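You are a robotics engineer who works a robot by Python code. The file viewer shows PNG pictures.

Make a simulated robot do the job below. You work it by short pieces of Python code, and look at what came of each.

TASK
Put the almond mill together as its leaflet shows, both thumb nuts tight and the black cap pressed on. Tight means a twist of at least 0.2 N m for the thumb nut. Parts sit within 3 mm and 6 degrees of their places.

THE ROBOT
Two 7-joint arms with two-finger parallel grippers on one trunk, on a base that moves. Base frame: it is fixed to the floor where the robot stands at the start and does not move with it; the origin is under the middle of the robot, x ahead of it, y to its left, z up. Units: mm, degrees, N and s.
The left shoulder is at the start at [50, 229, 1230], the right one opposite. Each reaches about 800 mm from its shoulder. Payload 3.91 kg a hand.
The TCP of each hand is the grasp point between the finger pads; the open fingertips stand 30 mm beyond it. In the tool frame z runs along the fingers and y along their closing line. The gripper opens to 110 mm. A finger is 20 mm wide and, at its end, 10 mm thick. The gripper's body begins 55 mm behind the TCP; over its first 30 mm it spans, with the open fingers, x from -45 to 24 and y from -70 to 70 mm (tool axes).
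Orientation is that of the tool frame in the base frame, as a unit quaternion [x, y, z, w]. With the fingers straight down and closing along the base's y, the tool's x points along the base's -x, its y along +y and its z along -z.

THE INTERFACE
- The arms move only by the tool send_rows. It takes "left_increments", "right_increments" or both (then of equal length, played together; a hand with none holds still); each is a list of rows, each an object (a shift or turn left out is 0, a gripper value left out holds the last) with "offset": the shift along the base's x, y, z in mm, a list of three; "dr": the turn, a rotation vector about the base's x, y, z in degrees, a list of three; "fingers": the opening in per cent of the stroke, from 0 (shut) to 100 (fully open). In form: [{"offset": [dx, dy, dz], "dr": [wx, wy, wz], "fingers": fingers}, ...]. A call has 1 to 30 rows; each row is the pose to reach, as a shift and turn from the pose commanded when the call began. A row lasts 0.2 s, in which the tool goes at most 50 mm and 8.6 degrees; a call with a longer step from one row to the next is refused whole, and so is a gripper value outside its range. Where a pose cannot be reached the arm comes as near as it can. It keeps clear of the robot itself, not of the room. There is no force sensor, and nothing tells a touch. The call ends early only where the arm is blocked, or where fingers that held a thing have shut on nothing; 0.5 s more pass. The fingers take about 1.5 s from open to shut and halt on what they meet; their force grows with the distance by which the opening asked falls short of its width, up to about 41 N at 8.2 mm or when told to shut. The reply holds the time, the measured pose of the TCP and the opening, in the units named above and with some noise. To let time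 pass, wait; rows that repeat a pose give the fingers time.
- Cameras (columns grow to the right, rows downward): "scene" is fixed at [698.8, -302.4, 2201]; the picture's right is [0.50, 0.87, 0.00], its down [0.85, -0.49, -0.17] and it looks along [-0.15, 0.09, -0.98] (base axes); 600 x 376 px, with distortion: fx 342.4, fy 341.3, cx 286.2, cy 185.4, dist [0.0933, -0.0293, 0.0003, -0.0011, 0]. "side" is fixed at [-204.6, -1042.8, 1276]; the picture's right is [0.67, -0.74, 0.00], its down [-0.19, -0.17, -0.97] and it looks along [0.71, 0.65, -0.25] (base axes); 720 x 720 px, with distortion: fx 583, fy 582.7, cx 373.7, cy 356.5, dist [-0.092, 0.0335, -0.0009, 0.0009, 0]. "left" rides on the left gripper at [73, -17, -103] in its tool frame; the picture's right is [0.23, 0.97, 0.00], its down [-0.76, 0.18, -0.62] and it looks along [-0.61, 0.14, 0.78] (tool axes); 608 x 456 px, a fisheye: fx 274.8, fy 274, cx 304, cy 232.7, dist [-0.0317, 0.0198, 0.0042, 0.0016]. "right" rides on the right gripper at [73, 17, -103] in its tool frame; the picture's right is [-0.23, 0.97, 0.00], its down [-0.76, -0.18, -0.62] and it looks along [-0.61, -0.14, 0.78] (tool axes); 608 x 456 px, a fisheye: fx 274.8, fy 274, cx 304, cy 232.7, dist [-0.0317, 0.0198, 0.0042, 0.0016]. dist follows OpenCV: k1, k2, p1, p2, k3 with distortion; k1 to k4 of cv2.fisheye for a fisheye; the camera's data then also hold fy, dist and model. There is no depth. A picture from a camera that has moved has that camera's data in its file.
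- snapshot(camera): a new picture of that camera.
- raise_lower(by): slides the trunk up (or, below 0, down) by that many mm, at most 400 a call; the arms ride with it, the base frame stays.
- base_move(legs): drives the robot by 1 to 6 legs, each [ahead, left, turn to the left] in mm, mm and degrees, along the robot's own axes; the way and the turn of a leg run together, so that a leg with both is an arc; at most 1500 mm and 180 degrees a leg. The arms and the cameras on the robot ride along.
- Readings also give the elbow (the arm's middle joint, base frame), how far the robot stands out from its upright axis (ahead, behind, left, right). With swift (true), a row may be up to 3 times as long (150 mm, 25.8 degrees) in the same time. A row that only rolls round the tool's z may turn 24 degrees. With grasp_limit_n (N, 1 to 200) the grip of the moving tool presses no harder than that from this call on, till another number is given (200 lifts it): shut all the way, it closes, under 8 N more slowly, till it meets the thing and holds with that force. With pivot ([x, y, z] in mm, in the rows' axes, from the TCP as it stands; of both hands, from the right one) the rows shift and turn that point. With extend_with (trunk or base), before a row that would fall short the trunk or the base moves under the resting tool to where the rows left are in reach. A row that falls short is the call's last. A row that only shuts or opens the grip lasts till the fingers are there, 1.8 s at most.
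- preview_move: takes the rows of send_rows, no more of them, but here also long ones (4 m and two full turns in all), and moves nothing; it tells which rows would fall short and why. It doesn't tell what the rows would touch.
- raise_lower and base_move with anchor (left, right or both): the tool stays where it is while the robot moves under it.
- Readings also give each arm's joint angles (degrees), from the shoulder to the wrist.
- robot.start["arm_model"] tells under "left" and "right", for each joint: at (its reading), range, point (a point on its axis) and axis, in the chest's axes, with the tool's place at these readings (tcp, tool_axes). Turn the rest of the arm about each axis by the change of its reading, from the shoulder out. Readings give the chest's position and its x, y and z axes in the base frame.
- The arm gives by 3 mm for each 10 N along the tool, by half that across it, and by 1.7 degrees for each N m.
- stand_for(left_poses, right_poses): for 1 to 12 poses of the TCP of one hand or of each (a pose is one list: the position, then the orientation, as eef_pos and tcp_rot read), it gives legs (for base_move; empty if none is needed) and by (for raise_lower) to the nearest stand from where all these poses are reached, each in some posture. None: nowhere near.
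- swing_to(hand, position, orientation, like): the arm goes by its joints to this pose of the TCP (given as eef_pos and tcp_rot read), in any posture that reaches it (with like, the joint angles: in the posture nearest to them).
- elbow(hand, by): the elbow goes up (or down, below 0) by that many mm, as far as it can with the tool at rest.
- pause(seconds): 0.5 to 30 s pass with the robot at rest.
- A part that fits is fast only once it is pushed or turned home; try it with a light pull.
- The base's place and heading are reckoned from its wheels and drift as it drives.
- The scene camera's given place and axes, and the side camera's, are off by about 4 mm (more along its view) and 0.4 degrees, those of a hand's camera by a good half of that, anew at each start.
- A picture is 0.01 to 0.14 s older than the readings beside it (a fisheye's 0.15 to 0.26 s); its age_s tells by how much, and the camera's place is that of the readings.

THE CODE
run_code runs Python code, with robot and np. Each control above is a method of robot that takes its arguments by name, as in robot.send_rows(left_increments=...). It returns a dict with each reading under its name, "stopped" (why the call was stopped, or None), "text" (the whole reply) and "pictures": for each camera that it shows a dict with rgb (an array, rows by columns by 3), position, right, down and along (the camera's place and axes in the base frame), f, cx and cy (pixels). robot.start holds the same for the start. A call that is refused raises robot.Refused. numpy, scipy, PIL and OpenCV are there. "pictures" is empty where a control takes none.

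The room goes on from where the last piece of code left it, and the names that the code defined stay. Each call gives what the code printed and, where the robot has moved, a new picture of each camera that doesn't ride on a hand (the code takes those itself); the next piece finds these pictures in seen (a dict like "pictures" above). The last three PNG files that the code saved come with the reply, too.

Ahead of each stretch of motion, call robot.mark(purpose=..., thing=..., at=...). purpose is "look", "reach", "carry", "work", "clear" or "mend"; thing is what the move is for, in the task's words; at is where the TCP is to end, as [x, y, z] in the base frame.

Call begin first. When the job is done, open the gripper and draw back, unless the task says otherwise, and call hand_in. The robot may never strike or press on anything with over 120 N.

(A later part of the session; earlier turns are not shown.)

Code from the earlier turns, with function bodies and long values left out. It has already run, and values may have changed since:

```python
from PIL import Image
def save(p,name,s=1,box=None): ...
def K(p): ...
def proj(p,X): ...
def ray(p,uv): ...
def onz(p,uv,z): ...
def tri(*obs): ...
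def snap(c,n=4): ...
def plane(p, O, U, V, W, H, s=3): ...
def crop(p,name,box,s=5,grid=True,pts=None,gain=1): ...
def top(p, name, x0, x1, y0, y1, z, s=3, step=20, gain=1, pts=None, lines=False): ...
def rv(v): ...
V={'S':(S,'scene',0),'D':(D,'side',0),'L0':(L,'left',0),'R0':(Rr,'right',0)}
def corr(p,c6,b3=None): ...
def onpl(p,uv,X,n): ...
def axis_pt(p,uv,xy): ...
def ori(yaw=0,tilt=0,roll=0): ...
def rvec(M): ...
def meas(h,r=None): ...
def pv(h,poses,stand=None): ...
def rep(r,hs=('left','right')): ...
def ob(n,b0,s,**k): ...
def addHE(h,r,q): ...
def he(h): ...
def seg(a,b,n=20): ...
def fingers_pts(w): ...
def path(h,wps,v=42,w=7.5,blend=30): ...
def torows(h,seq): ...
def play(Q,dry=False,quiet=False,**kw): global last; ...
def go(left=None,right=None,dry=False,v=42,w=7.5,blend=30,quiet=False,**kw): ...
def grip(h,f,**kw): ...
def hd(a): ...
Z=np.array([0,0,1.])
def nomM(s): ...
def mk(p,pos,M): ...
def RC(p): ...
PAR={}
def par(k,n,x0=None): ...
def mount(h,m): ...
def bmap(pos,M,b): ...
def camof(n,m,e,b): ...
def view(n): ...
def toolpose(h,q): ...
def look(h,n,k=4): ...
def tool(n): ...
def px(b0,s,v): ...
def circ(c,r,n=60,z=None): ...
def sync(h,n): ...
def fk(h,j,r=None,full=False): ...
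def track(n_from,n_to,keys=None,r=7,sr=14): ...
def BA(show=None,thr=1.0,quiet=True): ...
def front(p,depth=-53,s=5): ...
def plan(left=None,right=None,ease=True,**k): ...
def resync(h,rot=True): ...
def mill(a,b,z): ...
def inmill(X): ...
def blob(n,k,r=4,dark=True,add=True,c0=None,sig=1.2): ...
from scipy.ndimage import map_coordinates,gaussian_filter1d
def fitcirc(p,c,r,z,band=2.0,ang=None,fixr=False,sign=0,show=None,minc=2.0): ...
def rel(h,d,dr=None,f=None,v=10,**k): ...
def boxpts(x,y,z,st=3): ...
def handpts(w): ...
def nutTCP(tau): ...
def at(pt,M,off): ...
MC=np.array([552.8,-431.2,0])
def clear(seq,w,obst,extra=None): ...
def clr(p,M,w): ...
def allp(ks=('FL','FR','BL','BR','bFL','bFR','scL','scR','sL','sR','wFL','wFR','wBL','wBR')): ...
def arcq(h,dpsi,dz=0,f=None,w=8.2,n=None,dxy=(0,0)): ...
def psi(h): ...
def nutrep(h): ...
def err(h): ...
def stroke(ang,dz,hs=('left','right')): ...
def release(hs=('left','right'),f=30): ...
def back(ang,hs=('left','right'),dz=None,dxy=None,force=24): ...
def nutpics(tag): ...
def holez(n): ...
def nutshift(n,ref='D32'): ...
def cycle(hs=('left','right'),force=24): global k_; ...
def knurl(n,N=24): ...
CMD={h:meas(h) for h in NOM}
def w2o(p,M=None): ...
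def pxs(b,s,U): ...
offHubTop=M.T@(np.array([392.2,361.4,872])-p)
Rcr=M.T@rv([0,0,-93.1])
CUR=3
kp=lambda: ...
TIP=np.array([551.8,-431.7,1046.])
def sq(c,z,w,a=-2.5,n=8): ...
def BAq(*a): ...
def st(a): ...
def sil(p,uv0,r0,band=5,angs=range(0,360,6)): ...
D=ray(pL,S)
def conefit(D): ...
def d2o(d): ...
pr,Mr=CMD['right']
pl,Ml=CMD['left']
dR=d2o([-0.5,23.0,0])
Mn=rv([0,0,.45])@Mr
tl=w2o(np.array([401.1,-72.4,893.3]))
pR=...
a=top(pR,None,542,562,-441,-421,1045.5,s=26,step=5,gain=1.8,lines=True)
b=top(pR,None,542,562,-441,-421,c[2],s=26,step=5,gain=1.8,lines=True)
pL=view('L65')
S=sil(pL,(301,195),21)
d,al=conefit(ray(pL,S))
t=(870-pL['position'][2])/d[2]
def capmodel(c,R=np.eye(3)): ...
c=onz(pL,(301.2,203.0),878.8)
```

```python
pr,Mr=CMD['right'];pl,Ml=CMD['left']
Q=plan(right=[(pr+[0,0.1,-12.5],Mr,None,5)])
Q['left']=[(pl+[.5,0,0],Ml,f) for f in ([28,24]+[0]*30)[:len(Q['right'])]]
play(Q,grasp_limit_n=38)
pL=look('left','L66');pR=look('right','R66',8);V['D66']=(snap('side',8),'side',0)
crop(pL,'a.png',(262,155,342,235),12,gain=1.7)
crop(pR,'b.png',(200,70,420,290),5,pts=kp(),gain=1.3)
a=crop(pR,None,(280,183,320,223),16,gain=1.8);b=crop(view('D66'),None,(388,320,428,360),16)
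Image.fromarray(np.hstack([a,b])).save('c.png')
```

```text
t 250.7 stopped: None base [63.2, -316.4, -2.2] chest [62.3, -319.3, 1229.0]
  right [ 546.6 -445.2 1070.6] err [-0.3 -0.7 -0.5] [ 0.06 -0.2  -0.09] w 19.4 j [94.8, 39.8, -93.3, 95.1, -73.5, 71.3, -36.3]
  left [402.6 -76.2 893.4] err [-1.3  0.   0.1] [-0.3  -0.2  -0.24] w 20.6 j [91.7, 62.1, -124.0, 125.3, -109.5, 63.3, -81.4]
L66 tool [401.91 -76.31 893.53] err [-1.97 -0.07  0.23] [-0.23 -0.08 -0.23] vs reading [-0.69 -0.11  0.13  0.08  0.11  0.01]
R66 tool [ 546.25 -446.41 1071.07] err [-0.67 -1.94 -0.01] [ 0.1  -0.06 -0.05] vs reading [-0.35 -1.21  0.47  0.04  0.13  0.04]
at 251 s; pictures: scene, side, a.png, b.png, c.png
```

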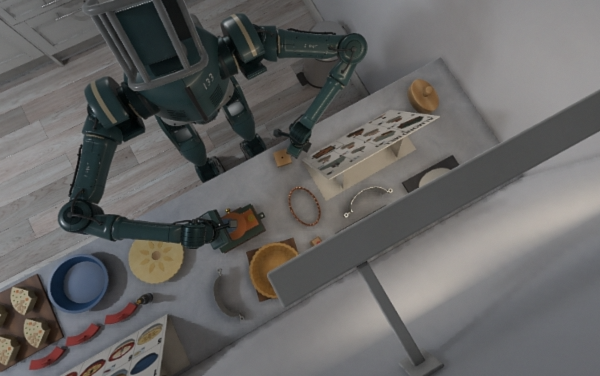

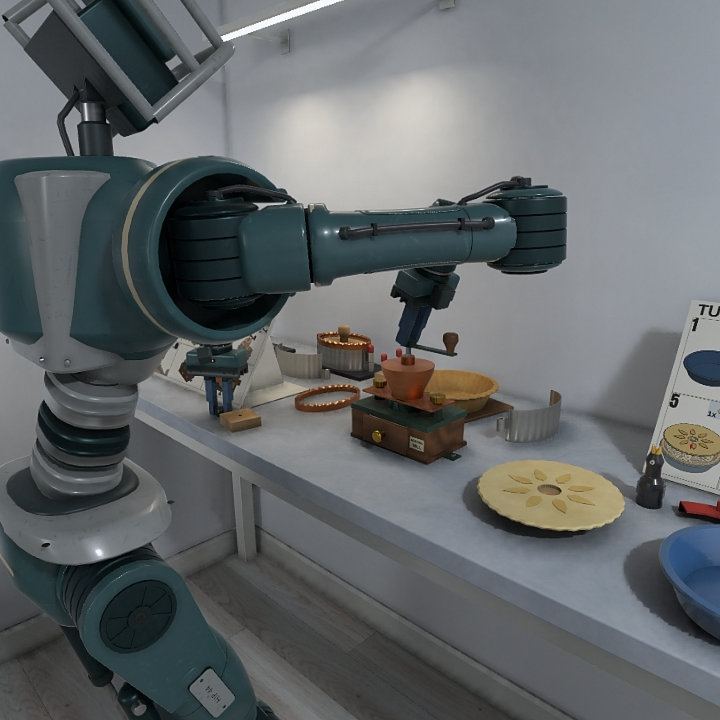

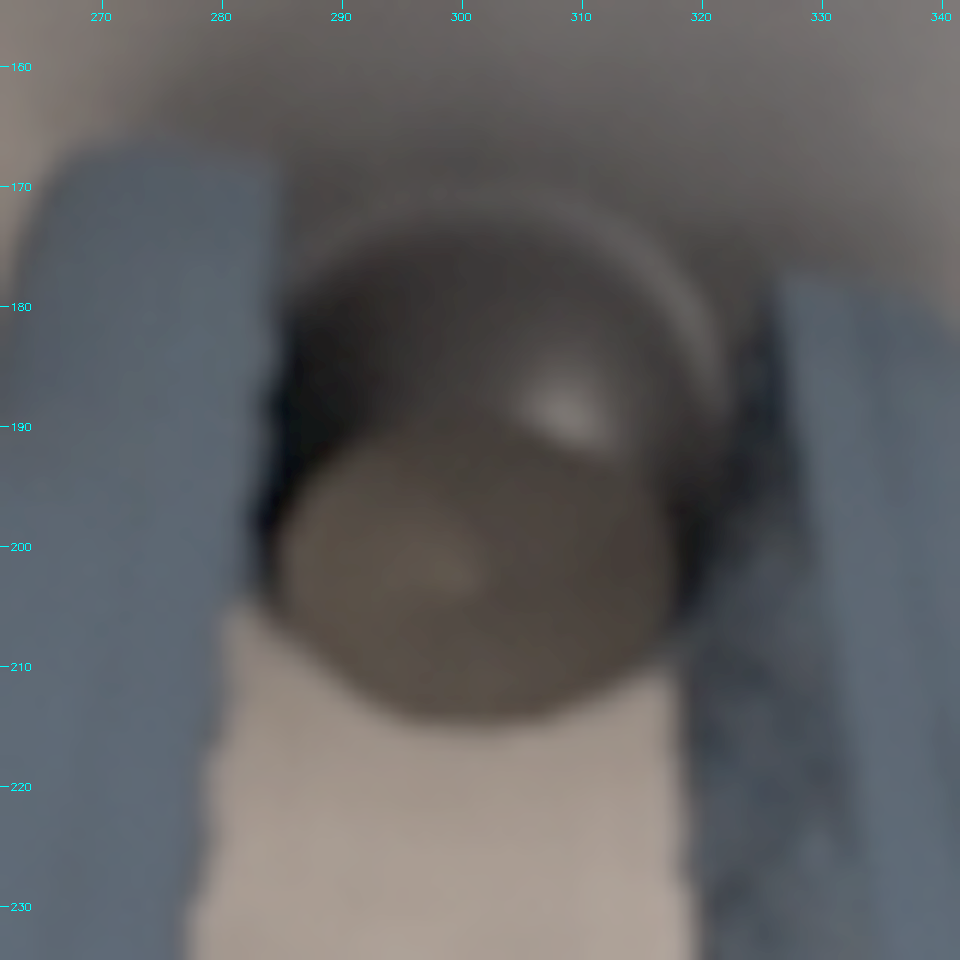

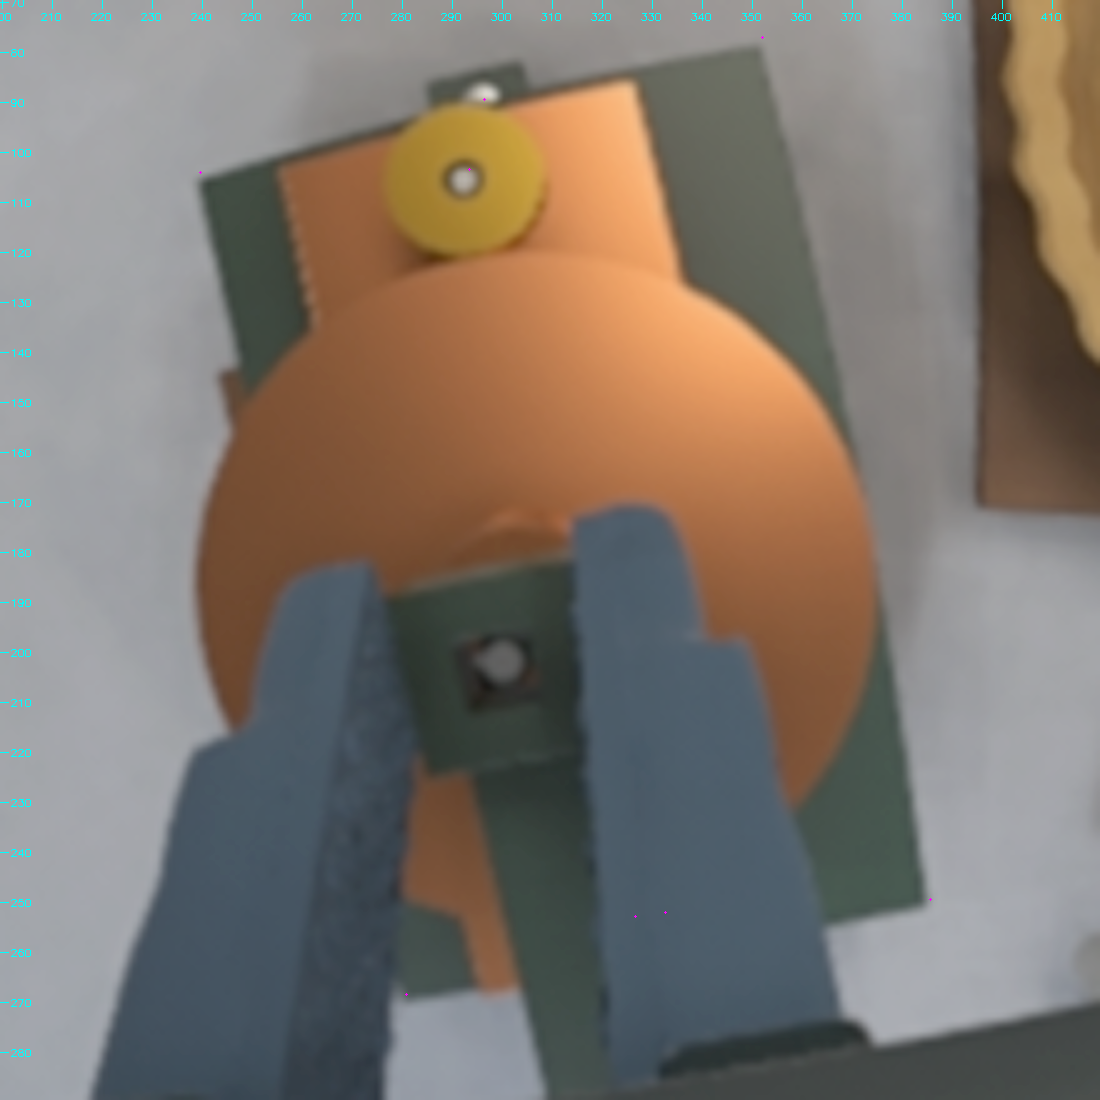

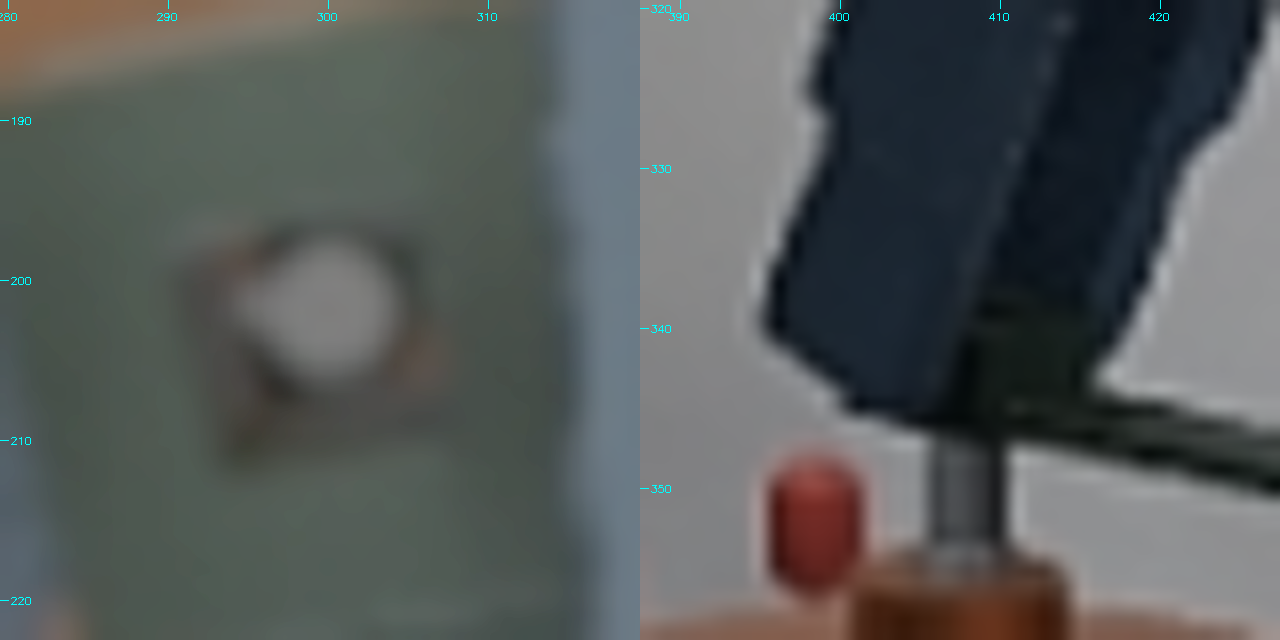

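```python
ob('R66',(200,70),5,FL=(197,180),BL=(762,44),BR=(928,907),sL=(463,179),FR=(403,1001))
BAq()
pR=view('R66');p,M=tool('R66');c=p+M@offHubTop;print('hub top',c.round(2),rvec(M@Rcr).round(2),PAR['eR66'].round(2))
fitcirc(pR,(552.4,-431.4),2.4,1046.2,band=.8,ang=[(-150,110)],sign=-1)
a=top(pR,None,542,562,-441,-421,1046.2,s=26,step=5,gain=1.8,lines=True)
b=top(pR,None,542,562,-441,-421,c[2],s=26,step=5,gain=1.8,lines=True)
Image.fromarray(np.hstack([a,b])).save('a.png')
```

```text
cost 350.1
b3 [4.1  6.62 1.04] [0.29 0.3  0.09]

hub top [ 551.76 -432.75 1049.59] [  0.24  -0.02 -92.08] [ 0.18 -0.01  0.06  0.07  0.03  0.02]
circle [ 551.95 -432.34] r 2.00 z 1046.2 n 65 / 65 mad 0.02
at 251 s; pictures: a.png
```

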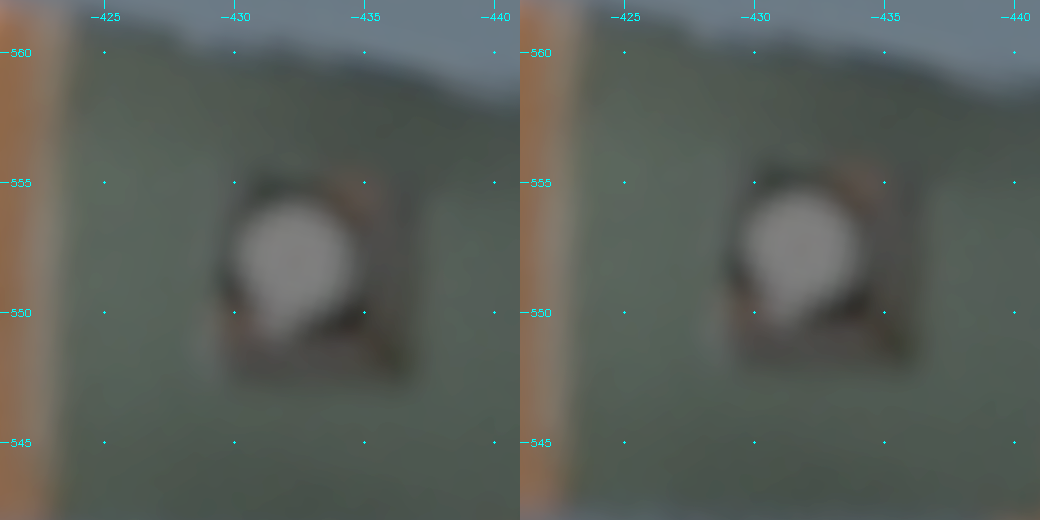

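```python
pr,Mr=CMD['right']
go(right=[(pr+[.45,.95,-1.5],Mr,None,4),(pr+[.45,1.0,-7.5],Mr,None,3.5)],blend=1)
pR=look('right','R67',8);V['D67']=(snap('side',8),'side',0)
crop(pR,'b.png',(200,70,420,290),5,pts=kp(),gain=1.3)
a=crop(pR,None,(280,183,320,223),16,gain=1.8);b=crop(view('D67'),None,(388,320,428,360),16)
Image.fromarray(np.hstack([a,b])).save('c.png')
```

```text
t 251.8 stopped: None base [63.2, -316.4, -2.2] chest [62.3, -319.3, 1228.4]
  right [ 547.3 -442.5 1063.5] err [-0.1  1.  -0.1] [ 0.06 -0.2  -0.09] w 19.4 j [95.5, 39.5, -95.5, 95.1, -73.0, 69.5, -36.6]
R67 tool [ 546.73 -444.13 1063.76] err [-0.64 -0.66  0.17] [ 0.1  -0.1  -0.06] vs reading [-0.57 -1.63  0.26  0.04  0.1   0.03]
at 252 s; pictures: scene, side, b.png, c.png
```

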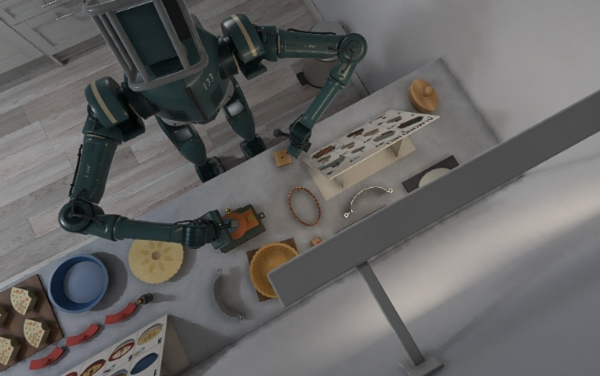

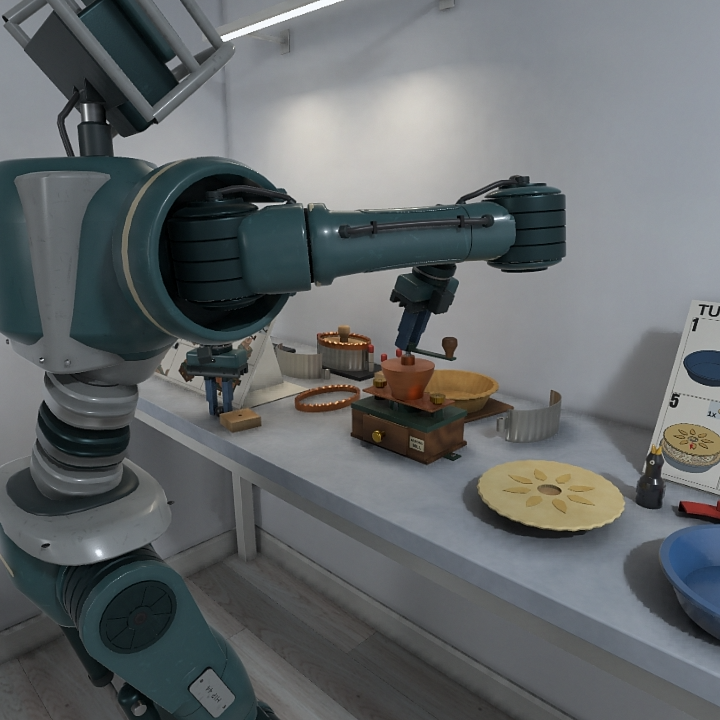

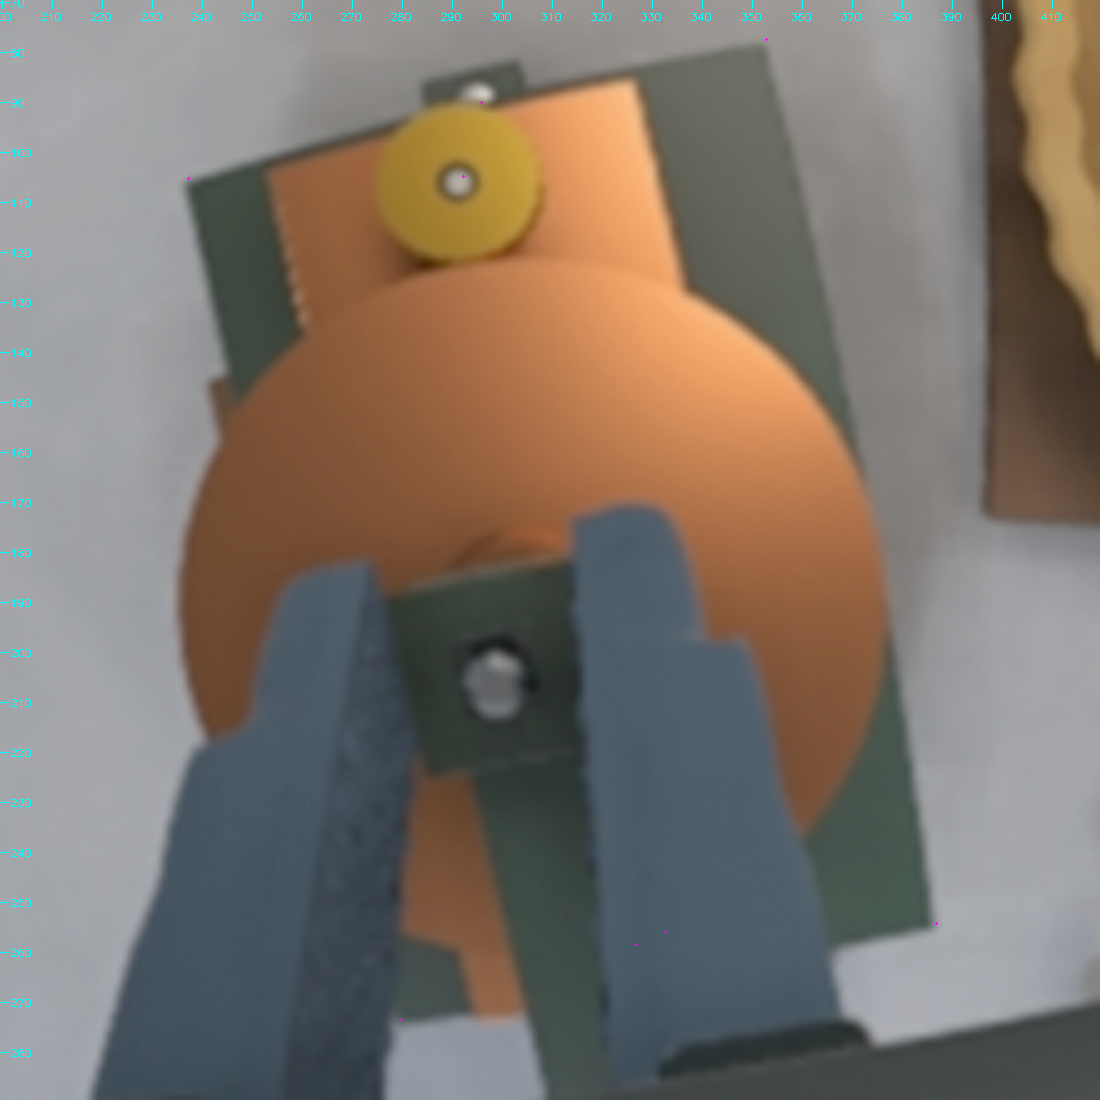

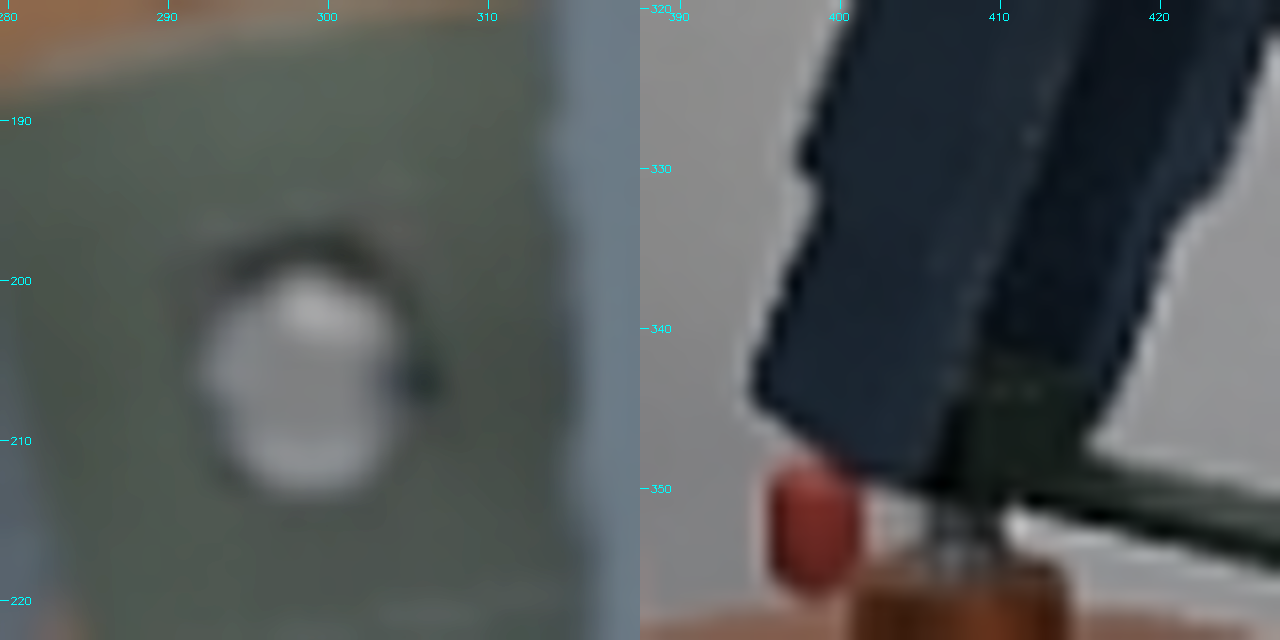

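```python
ob('R67',(200,70),5,FL=(185,184),BL=(766,41),BR=(935,928),sL=(458,181),FR=(397,1026))
rel('right',[0,-.4,-11.5],v=4.5)
pR=look('right','R68',8);V['D68']=(snap('side',8),'side',0)
crop(pR,'b.png',(200,60,420,290),5,pts=kp(),gain=1.3)
a=crop(pR,None,(280,183,320,223),16,gain=1.8);b=crop(view('D68'),None,(388,325,428,365),16)
Image.fromarray(np.hstack([a,b])).save('c.png')
```

```text
t 253.1 stopped: None base [63.2, -316.4, -2.2] chest [61.5, -317.7, 1229.4]
  right [ 547.  -443.  1057.6] err [-0.4  0.9  5.5] [ 0.31 -0.46 -0.06] w 19.4 j [94.7, 39.7, -95.6, 95.0, -73.6, 68.7, -37.0]
R68 tool [ 547.27 -443.58 1057.88] err [-0.1   0.29  5.8 ] [ 0.4  -0.5  -0.11] vs reading [ 0.27 -0.58  0.28  0.08 -0.04 -0.05]
at 253 s; pictures: scene, side, b.png, c.png
```

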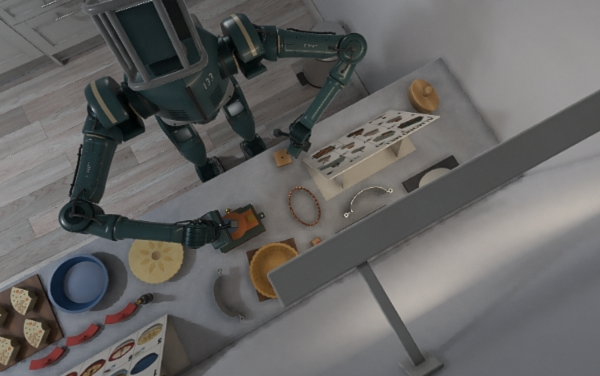

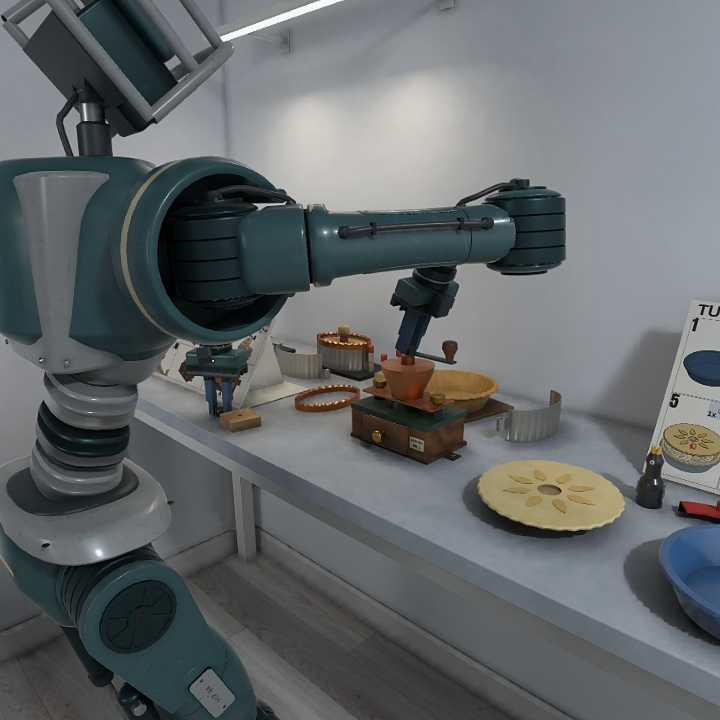

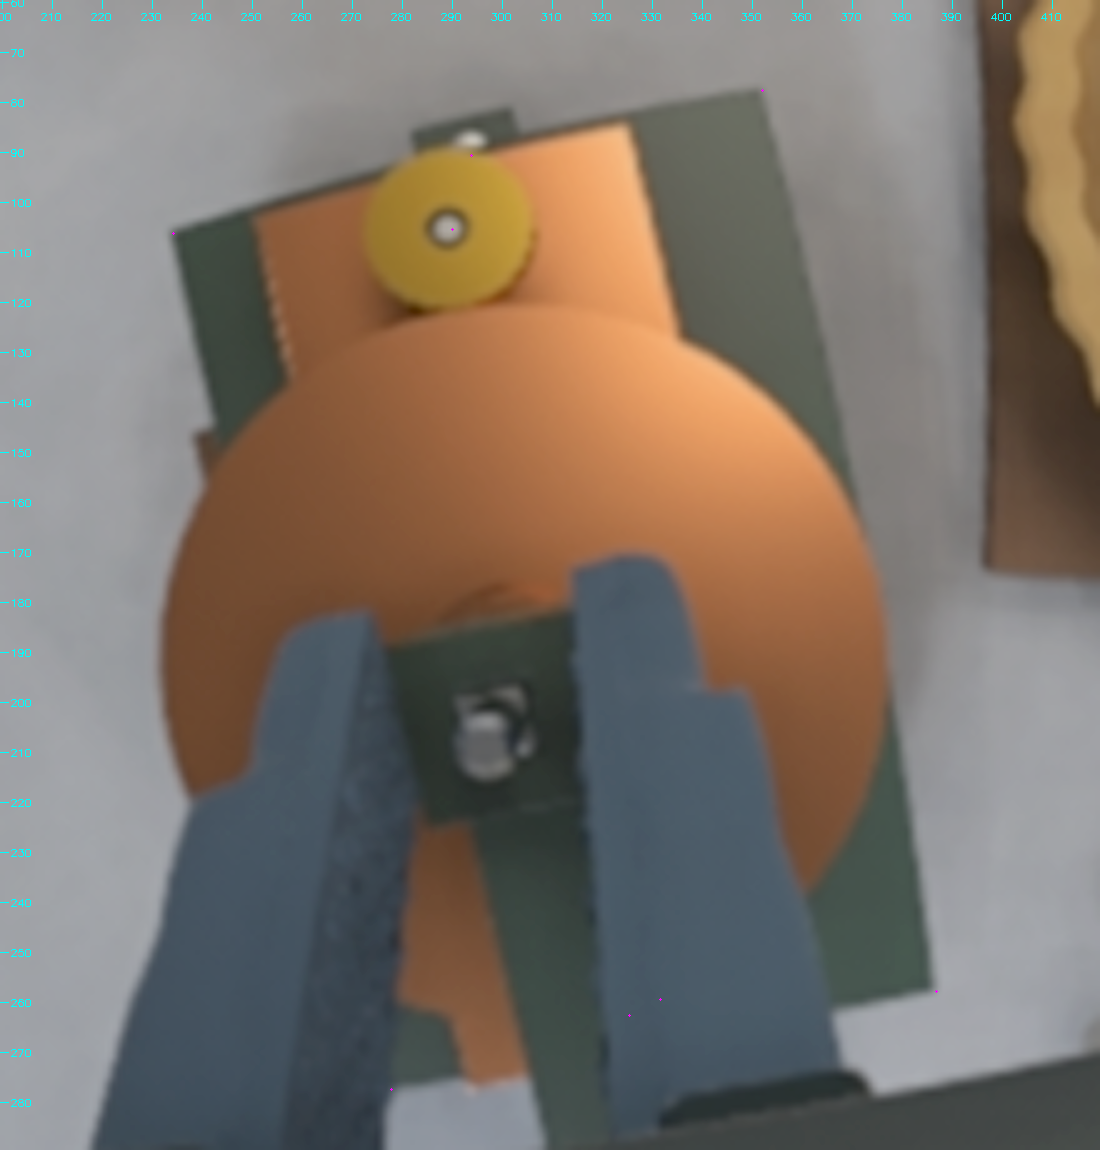

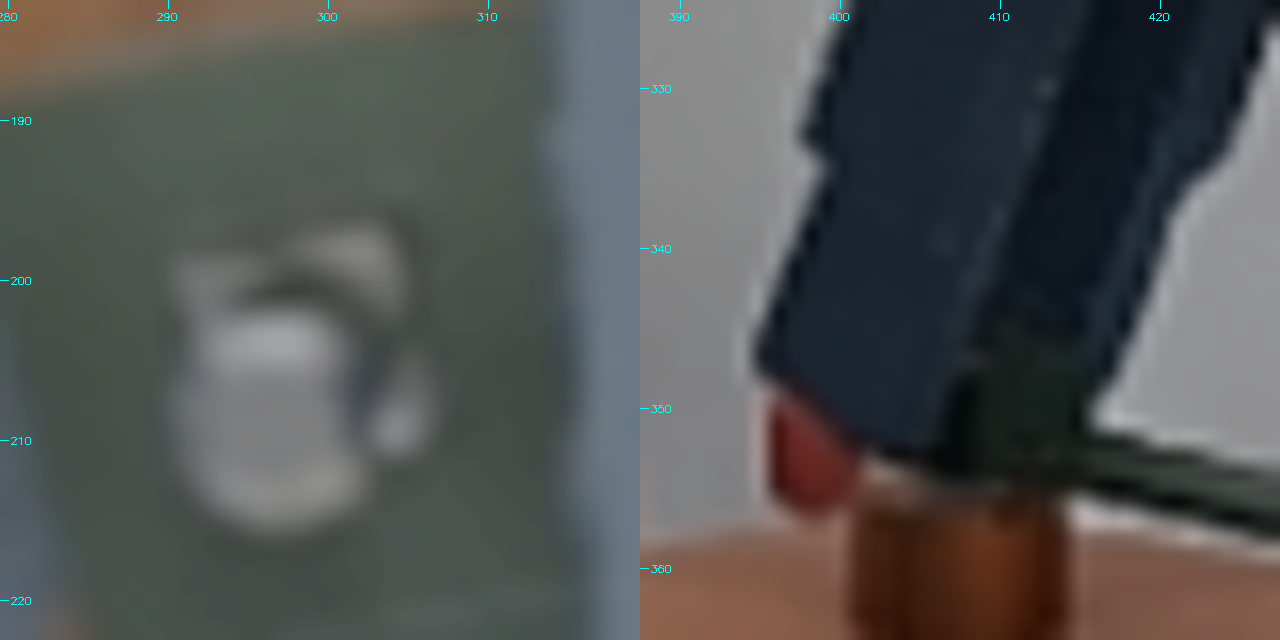

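```python
ob('R68',(200,60),5,FL=(169,232),BL=(761,87),BR=(935,990),sL=(447,228),FR=(389,1088))
BAq()
for n,uv in(('R66',(300.1,201.6)),('R67',(298.3,205.8)),('R68',(296.6,208.7))):
    p,M=tool(n);c=p+M@offHubTop;print(n,'hub top',c.round(2),rvec(M@Rcr).round(2),'tip',axis_pt(view(n),uv,c[:2]))
R=M@Rcr
def box(c,R,z): return np.vstack([np.linspace(a,b,8) for a,b in(([-9.7,-9.7,z],[9.7,-9.7,z]),([9.7,-6,z],[100,-6,z]))])@R.T+c
a=crop(view('D68'),None,(390,335,470,370),16,gain=1.5,pts=np.vstack([box(c,R,-12),box(c,R,0)[:8]]))
b=crop(view('D64'),None,(390,335,470,370),16,gain=1.5,pts=np.vstack([sq(TIP+[.6,.3,0],1022.5,7,n=2),sq(TIP+[.6,.3,0],1034.5,7,n=2)]))
Image.fromarray(np.vstack([a,b])).save('a.png')
top(view('R68'),'b.png',538,566,-445,-417,c[2],s=26,step=5,gain=1.8,lines=True)
```

```text
cost 359.2
b3 [4.19 6.56 1.02] [0.28 0.29 0.08]

R66 hub top [ 551.8  -432.65 1049.63] [  0.24  -0.02 -92.09] tip (-0.1, np.float64(1043.6))
R67 hub top [ 552.21 -430.7  1042.2 ] [  0.21  -0.05 -92.1 ] tip (0.1, np.float64(1047.1))
R68 hub top [ 552.66 -431.   1036.59] [  0.65  -0.13 -92.12] tip (-0.0, np.float64(1048.9))
at 253 s; pictures: a.png, b.png
```

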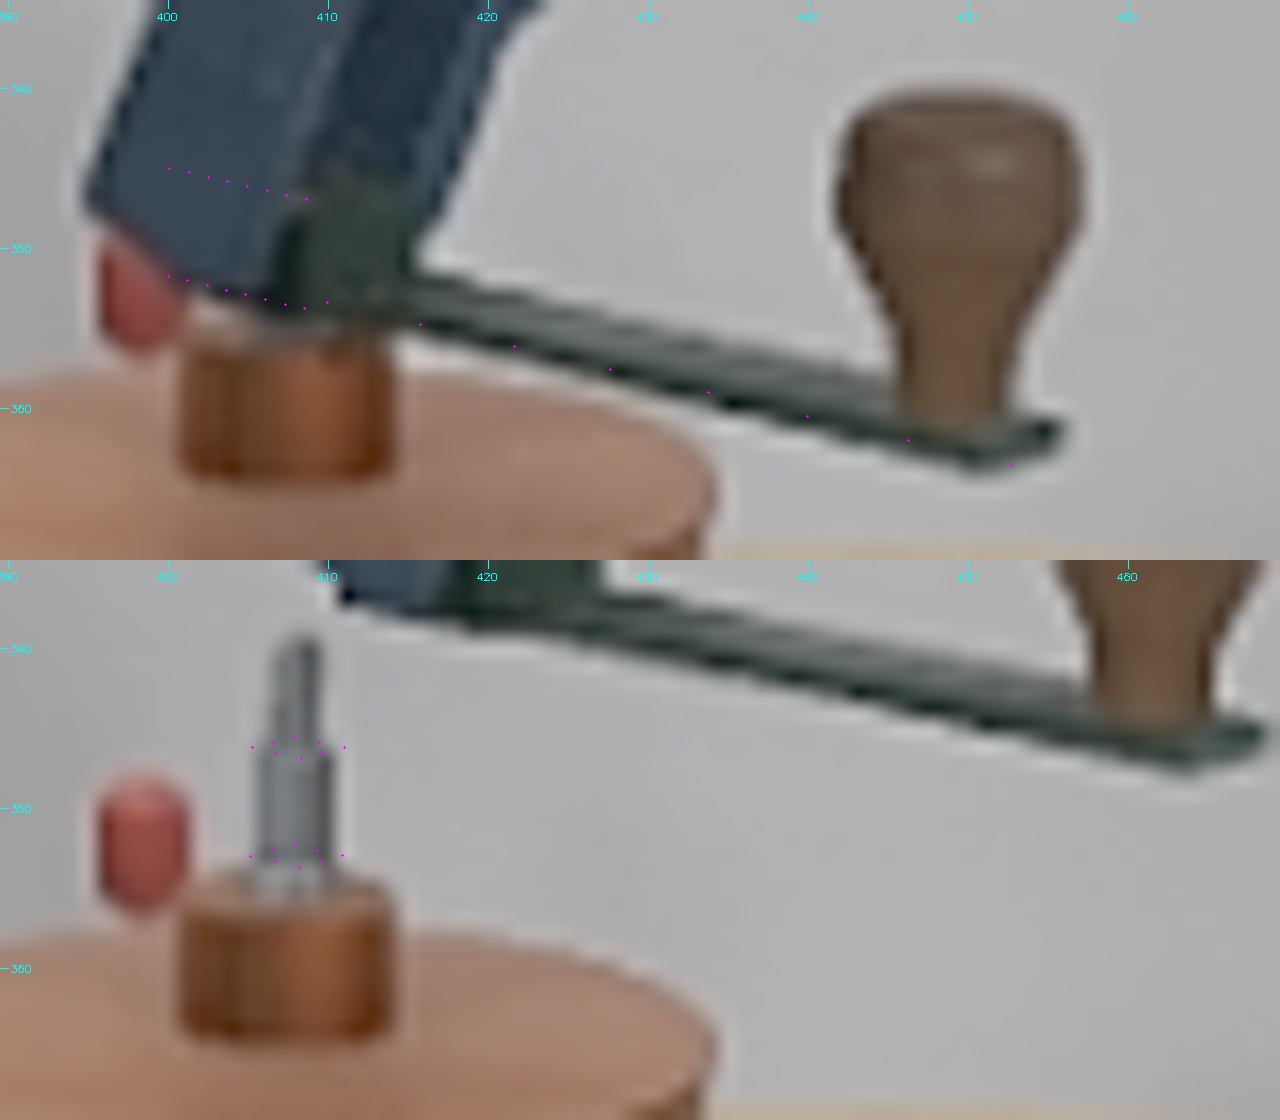

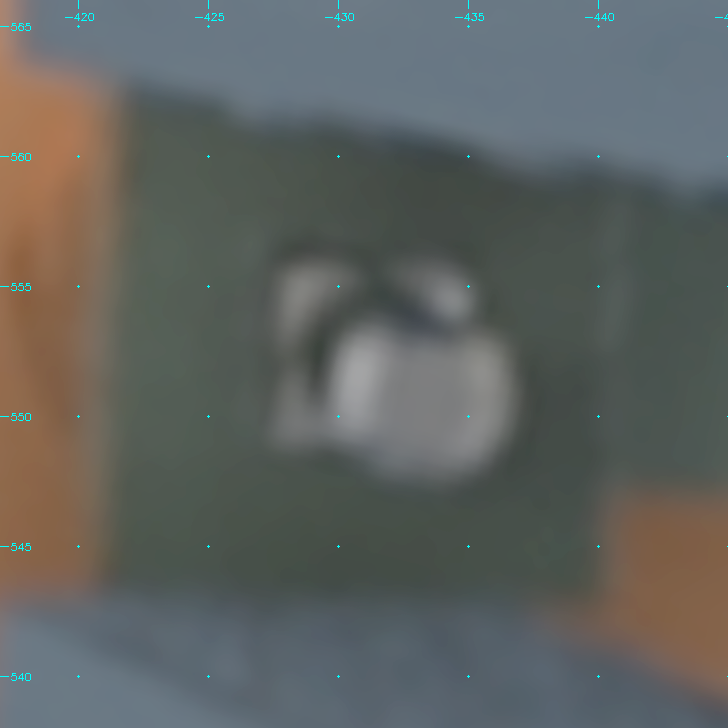

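```python
pL=view('L66');p,M=tool('L66');ct=onz(pL,(301.2,202.3),878.3);print(ct,p)
offCap=M.T@(np.r_[ct[:2],860.3]-p);axCap=M.T@Z;print(offCap,axCap)
pr,Mr=CMD['right'];pl,Ml=CMD['left']
robot.mark(purpose='clear',thing='crank',at=[515,-655,1140])
play({'right':[(pr+[0,0,5],Mr,None),(pr+[0,0,5],Mr,34)]})
pR=look('right','R69',4);V['D69']=(snap('side',8),'side',0)
TIP=np.array([552.4,-431.4,1046.4])
Mc2=ori(88,0);a=Mc2@axCap;Mc2=rv(np.degrees(np.cross(a,Z)))@Mc2
t1=w2o(at(TIP+[-8,30,30],Mc2,offCap),Mc2);t2=w2o(at(TIP+[0,0,18],Mc2,offCap),Mc2);t3=w2o(at(TIP+[0,0,5],Mc2,offCap),Mc2)
WL=[(pl+[0,0,70],Ml,None,30),(t1[0],t1[1],None,45),(t2[0],t2[1],None,22),(t3[0],t3[1],None,12)]
WR=[(pr+[0,0,75],Mr,None,20),(np.array([515,-655,1140.]),Mr,None,35)]
Q=plan(left=WL);Qr=plan(right=WR)['right'];print(len(Q['left']),len(Qr))
Q['right']=Qr+[Qr[-1]]*(len(Q['left'])-len(Qr))
for a,b in zip(Q['left'],Q['right']): print(a[0].round(0),b[0].round(0))
play(Q,True)
crop(pR,'b.png',(200,60,420,290),5,pts=kp(),gain=1.3)
crop(view('D69'),'a.png',(390,325,470,375),14,gain=1.5)
```

```text
[400.22838718 -72.52510757 878.3       ] [399.82614651 -72.44979446 893.52769714]
[-0.33336703 -0.12570924 33.22830707] [ 0.00064634 -0.00419019 -0.99999101]
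t 253.8 stopped: None base [63.2, -316.4, -2.2] chest [63.7, -319.1, 1229.7]
  right [ 548.1 -443.7 1055.9] err [ 0.7  0.2 -1.2] [-0.09 -0.03 -0.06] w 37.4 j [94.8, 39.6, -95.7, 95.1, -73.7, 69.1, -36.7]
R69 tool [ 547.29 -444.7  1057.14] err [-0.09 -0.83  0.06] [-0.1  -0.13 -0.12] vs reading [-0.81 -1.    1.24 -0.01 -0.09 -0.06]
17 13
[404. -76. 908.] [ 547. -444. 1067.]
[404. -76. 937.] [ 547. -444. 1085.]
[408. -86. 964.] [ 547. -445. 1105.]
[ 420. -115.  980.] [ 546. -453. 1122.]
[ 435. -152.  997.] [ 543. -471. 1129.]
[ 450. -188. 1013.] [ 538. -502. 1131.]
[ 465. -225. 1029.] [ 533. -534. 1133.]
[ 480. -262. 1045.] [ 529. -567. 1135.]
[ 495. -298. 1061.] [ 524. -599. 1137.]
[ 510. -335. 1077.] [ 519. -632. 1139.]
[ 525. -372. 1094.] [ 516. -650. 1140.]
[ 538. -405. 1105.] [ 515. -654. 1140.]
[ 545. -428. 1102.] [ 515. -655. 1140.]
[ 548. -438. 1092.] [ 515. -655. 1140.]
[ 548. -438. 1086.] [ 515. -655. 1140.]
[ 548. -438. 1085.] [ 515. -655. 1140.]
[ 548. -438. 1085.] [ 515. -655. 1140.]
17 rows: every row is in reach
at 254 s; pictures: scene, side, b.png, a.png
```

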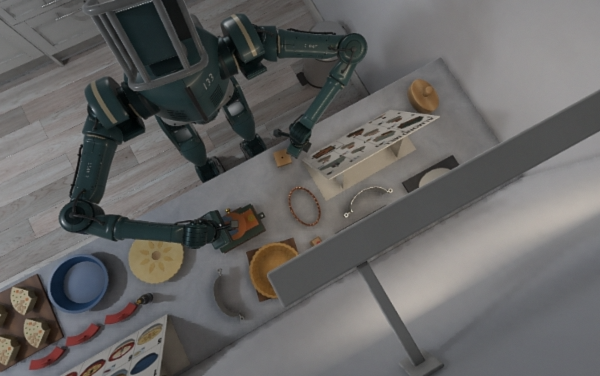

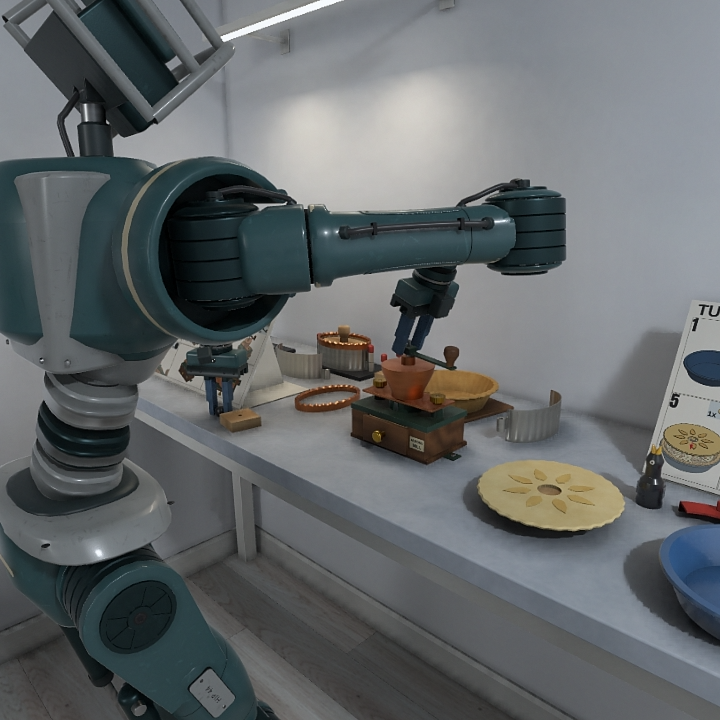

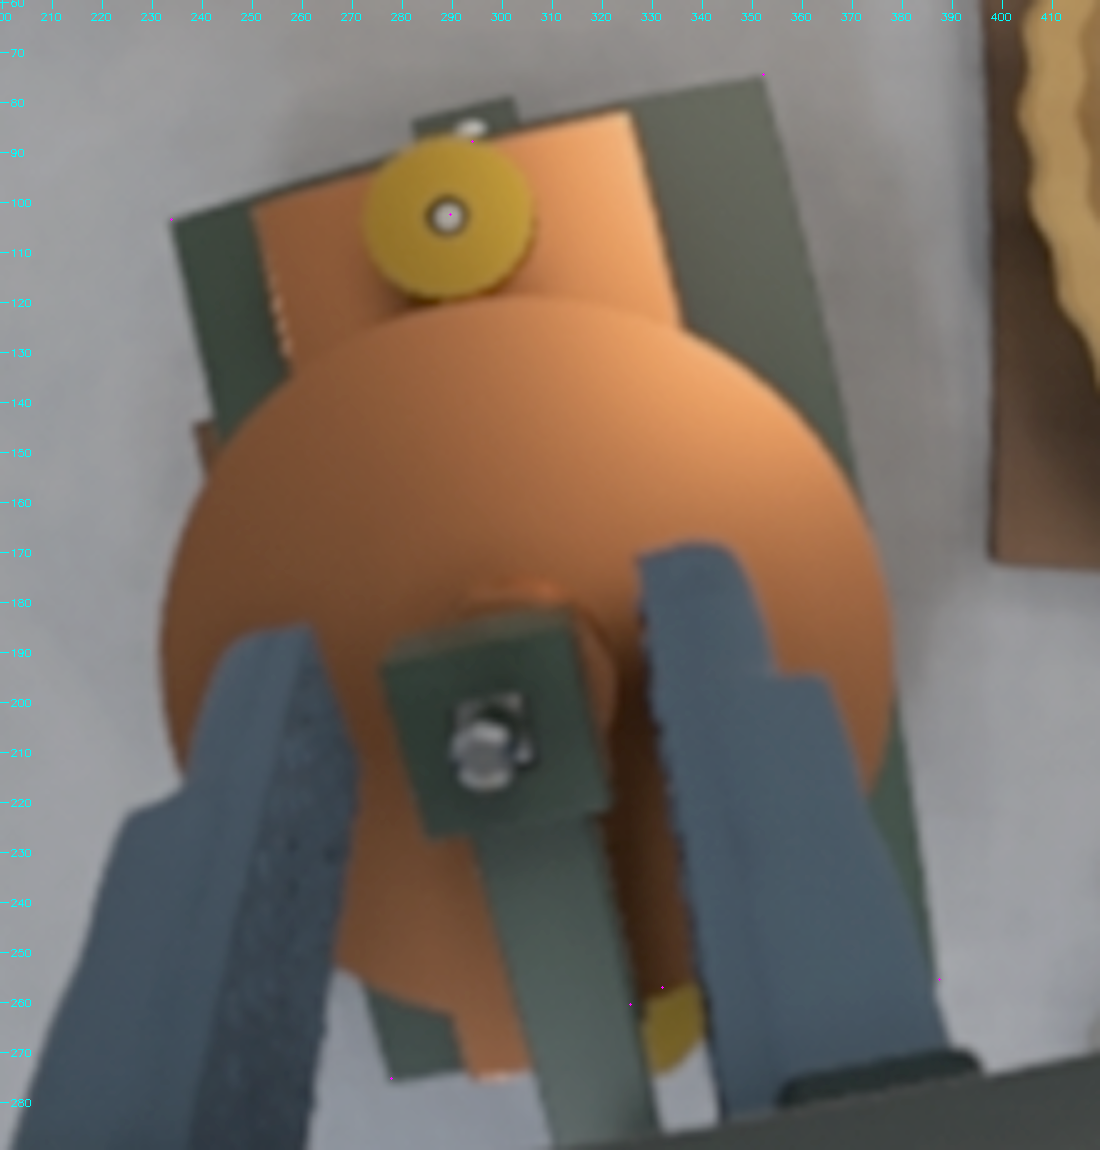

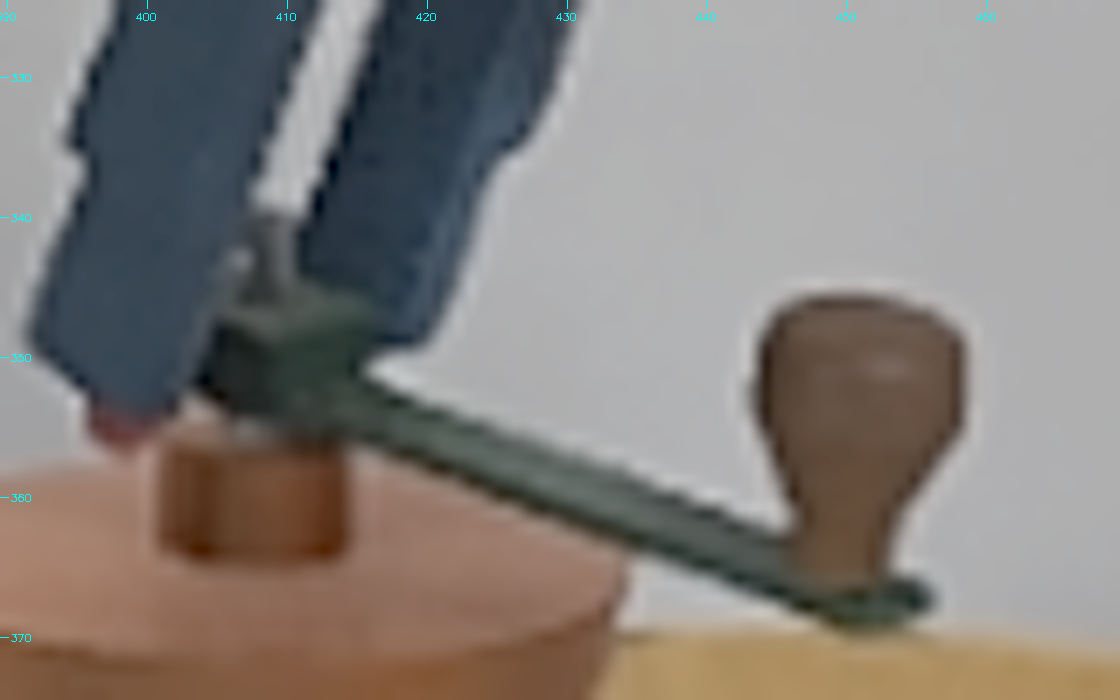

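```python
ob('R69',(200,60),5,FL=(168,221),BL=(764,73),sL=(447,216),FR=(390,1081))
BAq()
pR=view('R69');print(onz(pR,(296.3,211.3),1046.4),onz(view('R68'),(296.6,208.7),1046.4))
a=top(pR,None,538,566,-446,-418,1046.4,s=22,step=5,gain=1.5,lines=True);b=top(pR,None,538,566,-446,-418,1034.5,s=22,step=5,gain=1.8,lines=True)
Image.fromarray(np.hstack([a,b])).save('a.png')
TIP=np.r_[onz(pR,(296.3,211.3),1046.4)[:2]+[.1,.15],1046.4]
t1=w2o(at(TIP+[-8,30,30],Mc2,offCap),Mc2);t2=w2o(at(TIP+[0,0,18],Mc2,offCap),Mc2);t3=w2o(at(TIP+[0,0,5],Mc2,offCap),Mc2)
WL=[(pl+[0,0,70],Ml,None,30),(t1[0],t1[1],None,45),(t2[0],t2[1],None,22),(t3[0],t3[1],None,12)]
Q=plan(left=WL);Qr=plan(right=WR)['right'];Q['right']=Qr+[Qr[-1]]*(len(Q['left'])-len(Qr))
print([rvec(a[1]@Ml.T)[2].round(0) for a in Q['left']])
robot.mark(purpose='carry',thing='black cap',at=(t3[0]+[0,0,-17]).round().tolist())
play(Q)
pL=look('left','L70',8);V['D70']=(snap('side',8),'side',0)
crop(pL,'b.png',(190,20,420,250),5,pts=kp(),gain=1.3)
a=crop(pL,None,(270,140,330,222),10,gain=1.8);b=crop(view('D70'),None,(388,318,428,359),20)
Image.fromarray(np.hstack([a,b])).save('c.png')
```

```text
cost 363.4
b3 [4.2  6.54 1.02] [0.28 0.29 0.08]

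[ 552.2217594  -433.22692627 1046.4       ] [ 552.27566314 -431.40237434 1046.4       ]
[np.float64(0.0), np.float64(0.0), np.float64(0.0), np.float64(7.0), np.float64(13.0), np.float64(20.0), np.float64(26.0), np.float64(32.0), np.float64(39.0), np.float64(45.0), np.float64(52.0), np.float64(58.0), np.float64(58.0), np.float64(58.0), np.float64(58.0), np.float64(58.0), np.float64(58.0)]
t 257.5 stopped: None base [63.2, -316.4, -2.2] chest [61.8, -319.6, 1229.6]
  left [ 546.  -440.1 1085. ] err [-1.7 -0.2  0.4] [-0.21 -0.32 -0.15] w 20.6 j [102.9, -8.3, -101.5, 59.6, -72.5, 84.8, -24.9]
  right [ 515.4 -654.9 1139.7] err [ 0.4  0.1 -0.3] [-0.09 -0.03 -0.06] w 37.4 j [100.8, 65.8, -88.7, 92.1, -65.8, 90.3, -60.5]
L70 tool [ 547.46 -441.19 1083.9 ] err [-0.22 -1.32 -0.73] [-0.29 -0.23 -0.06] vs reading [ 1.46 -1.09 -1.1  -0.09  0.09  0.08]
at 258 s; pictures: scene, side, a.png, b.png, c.png
```

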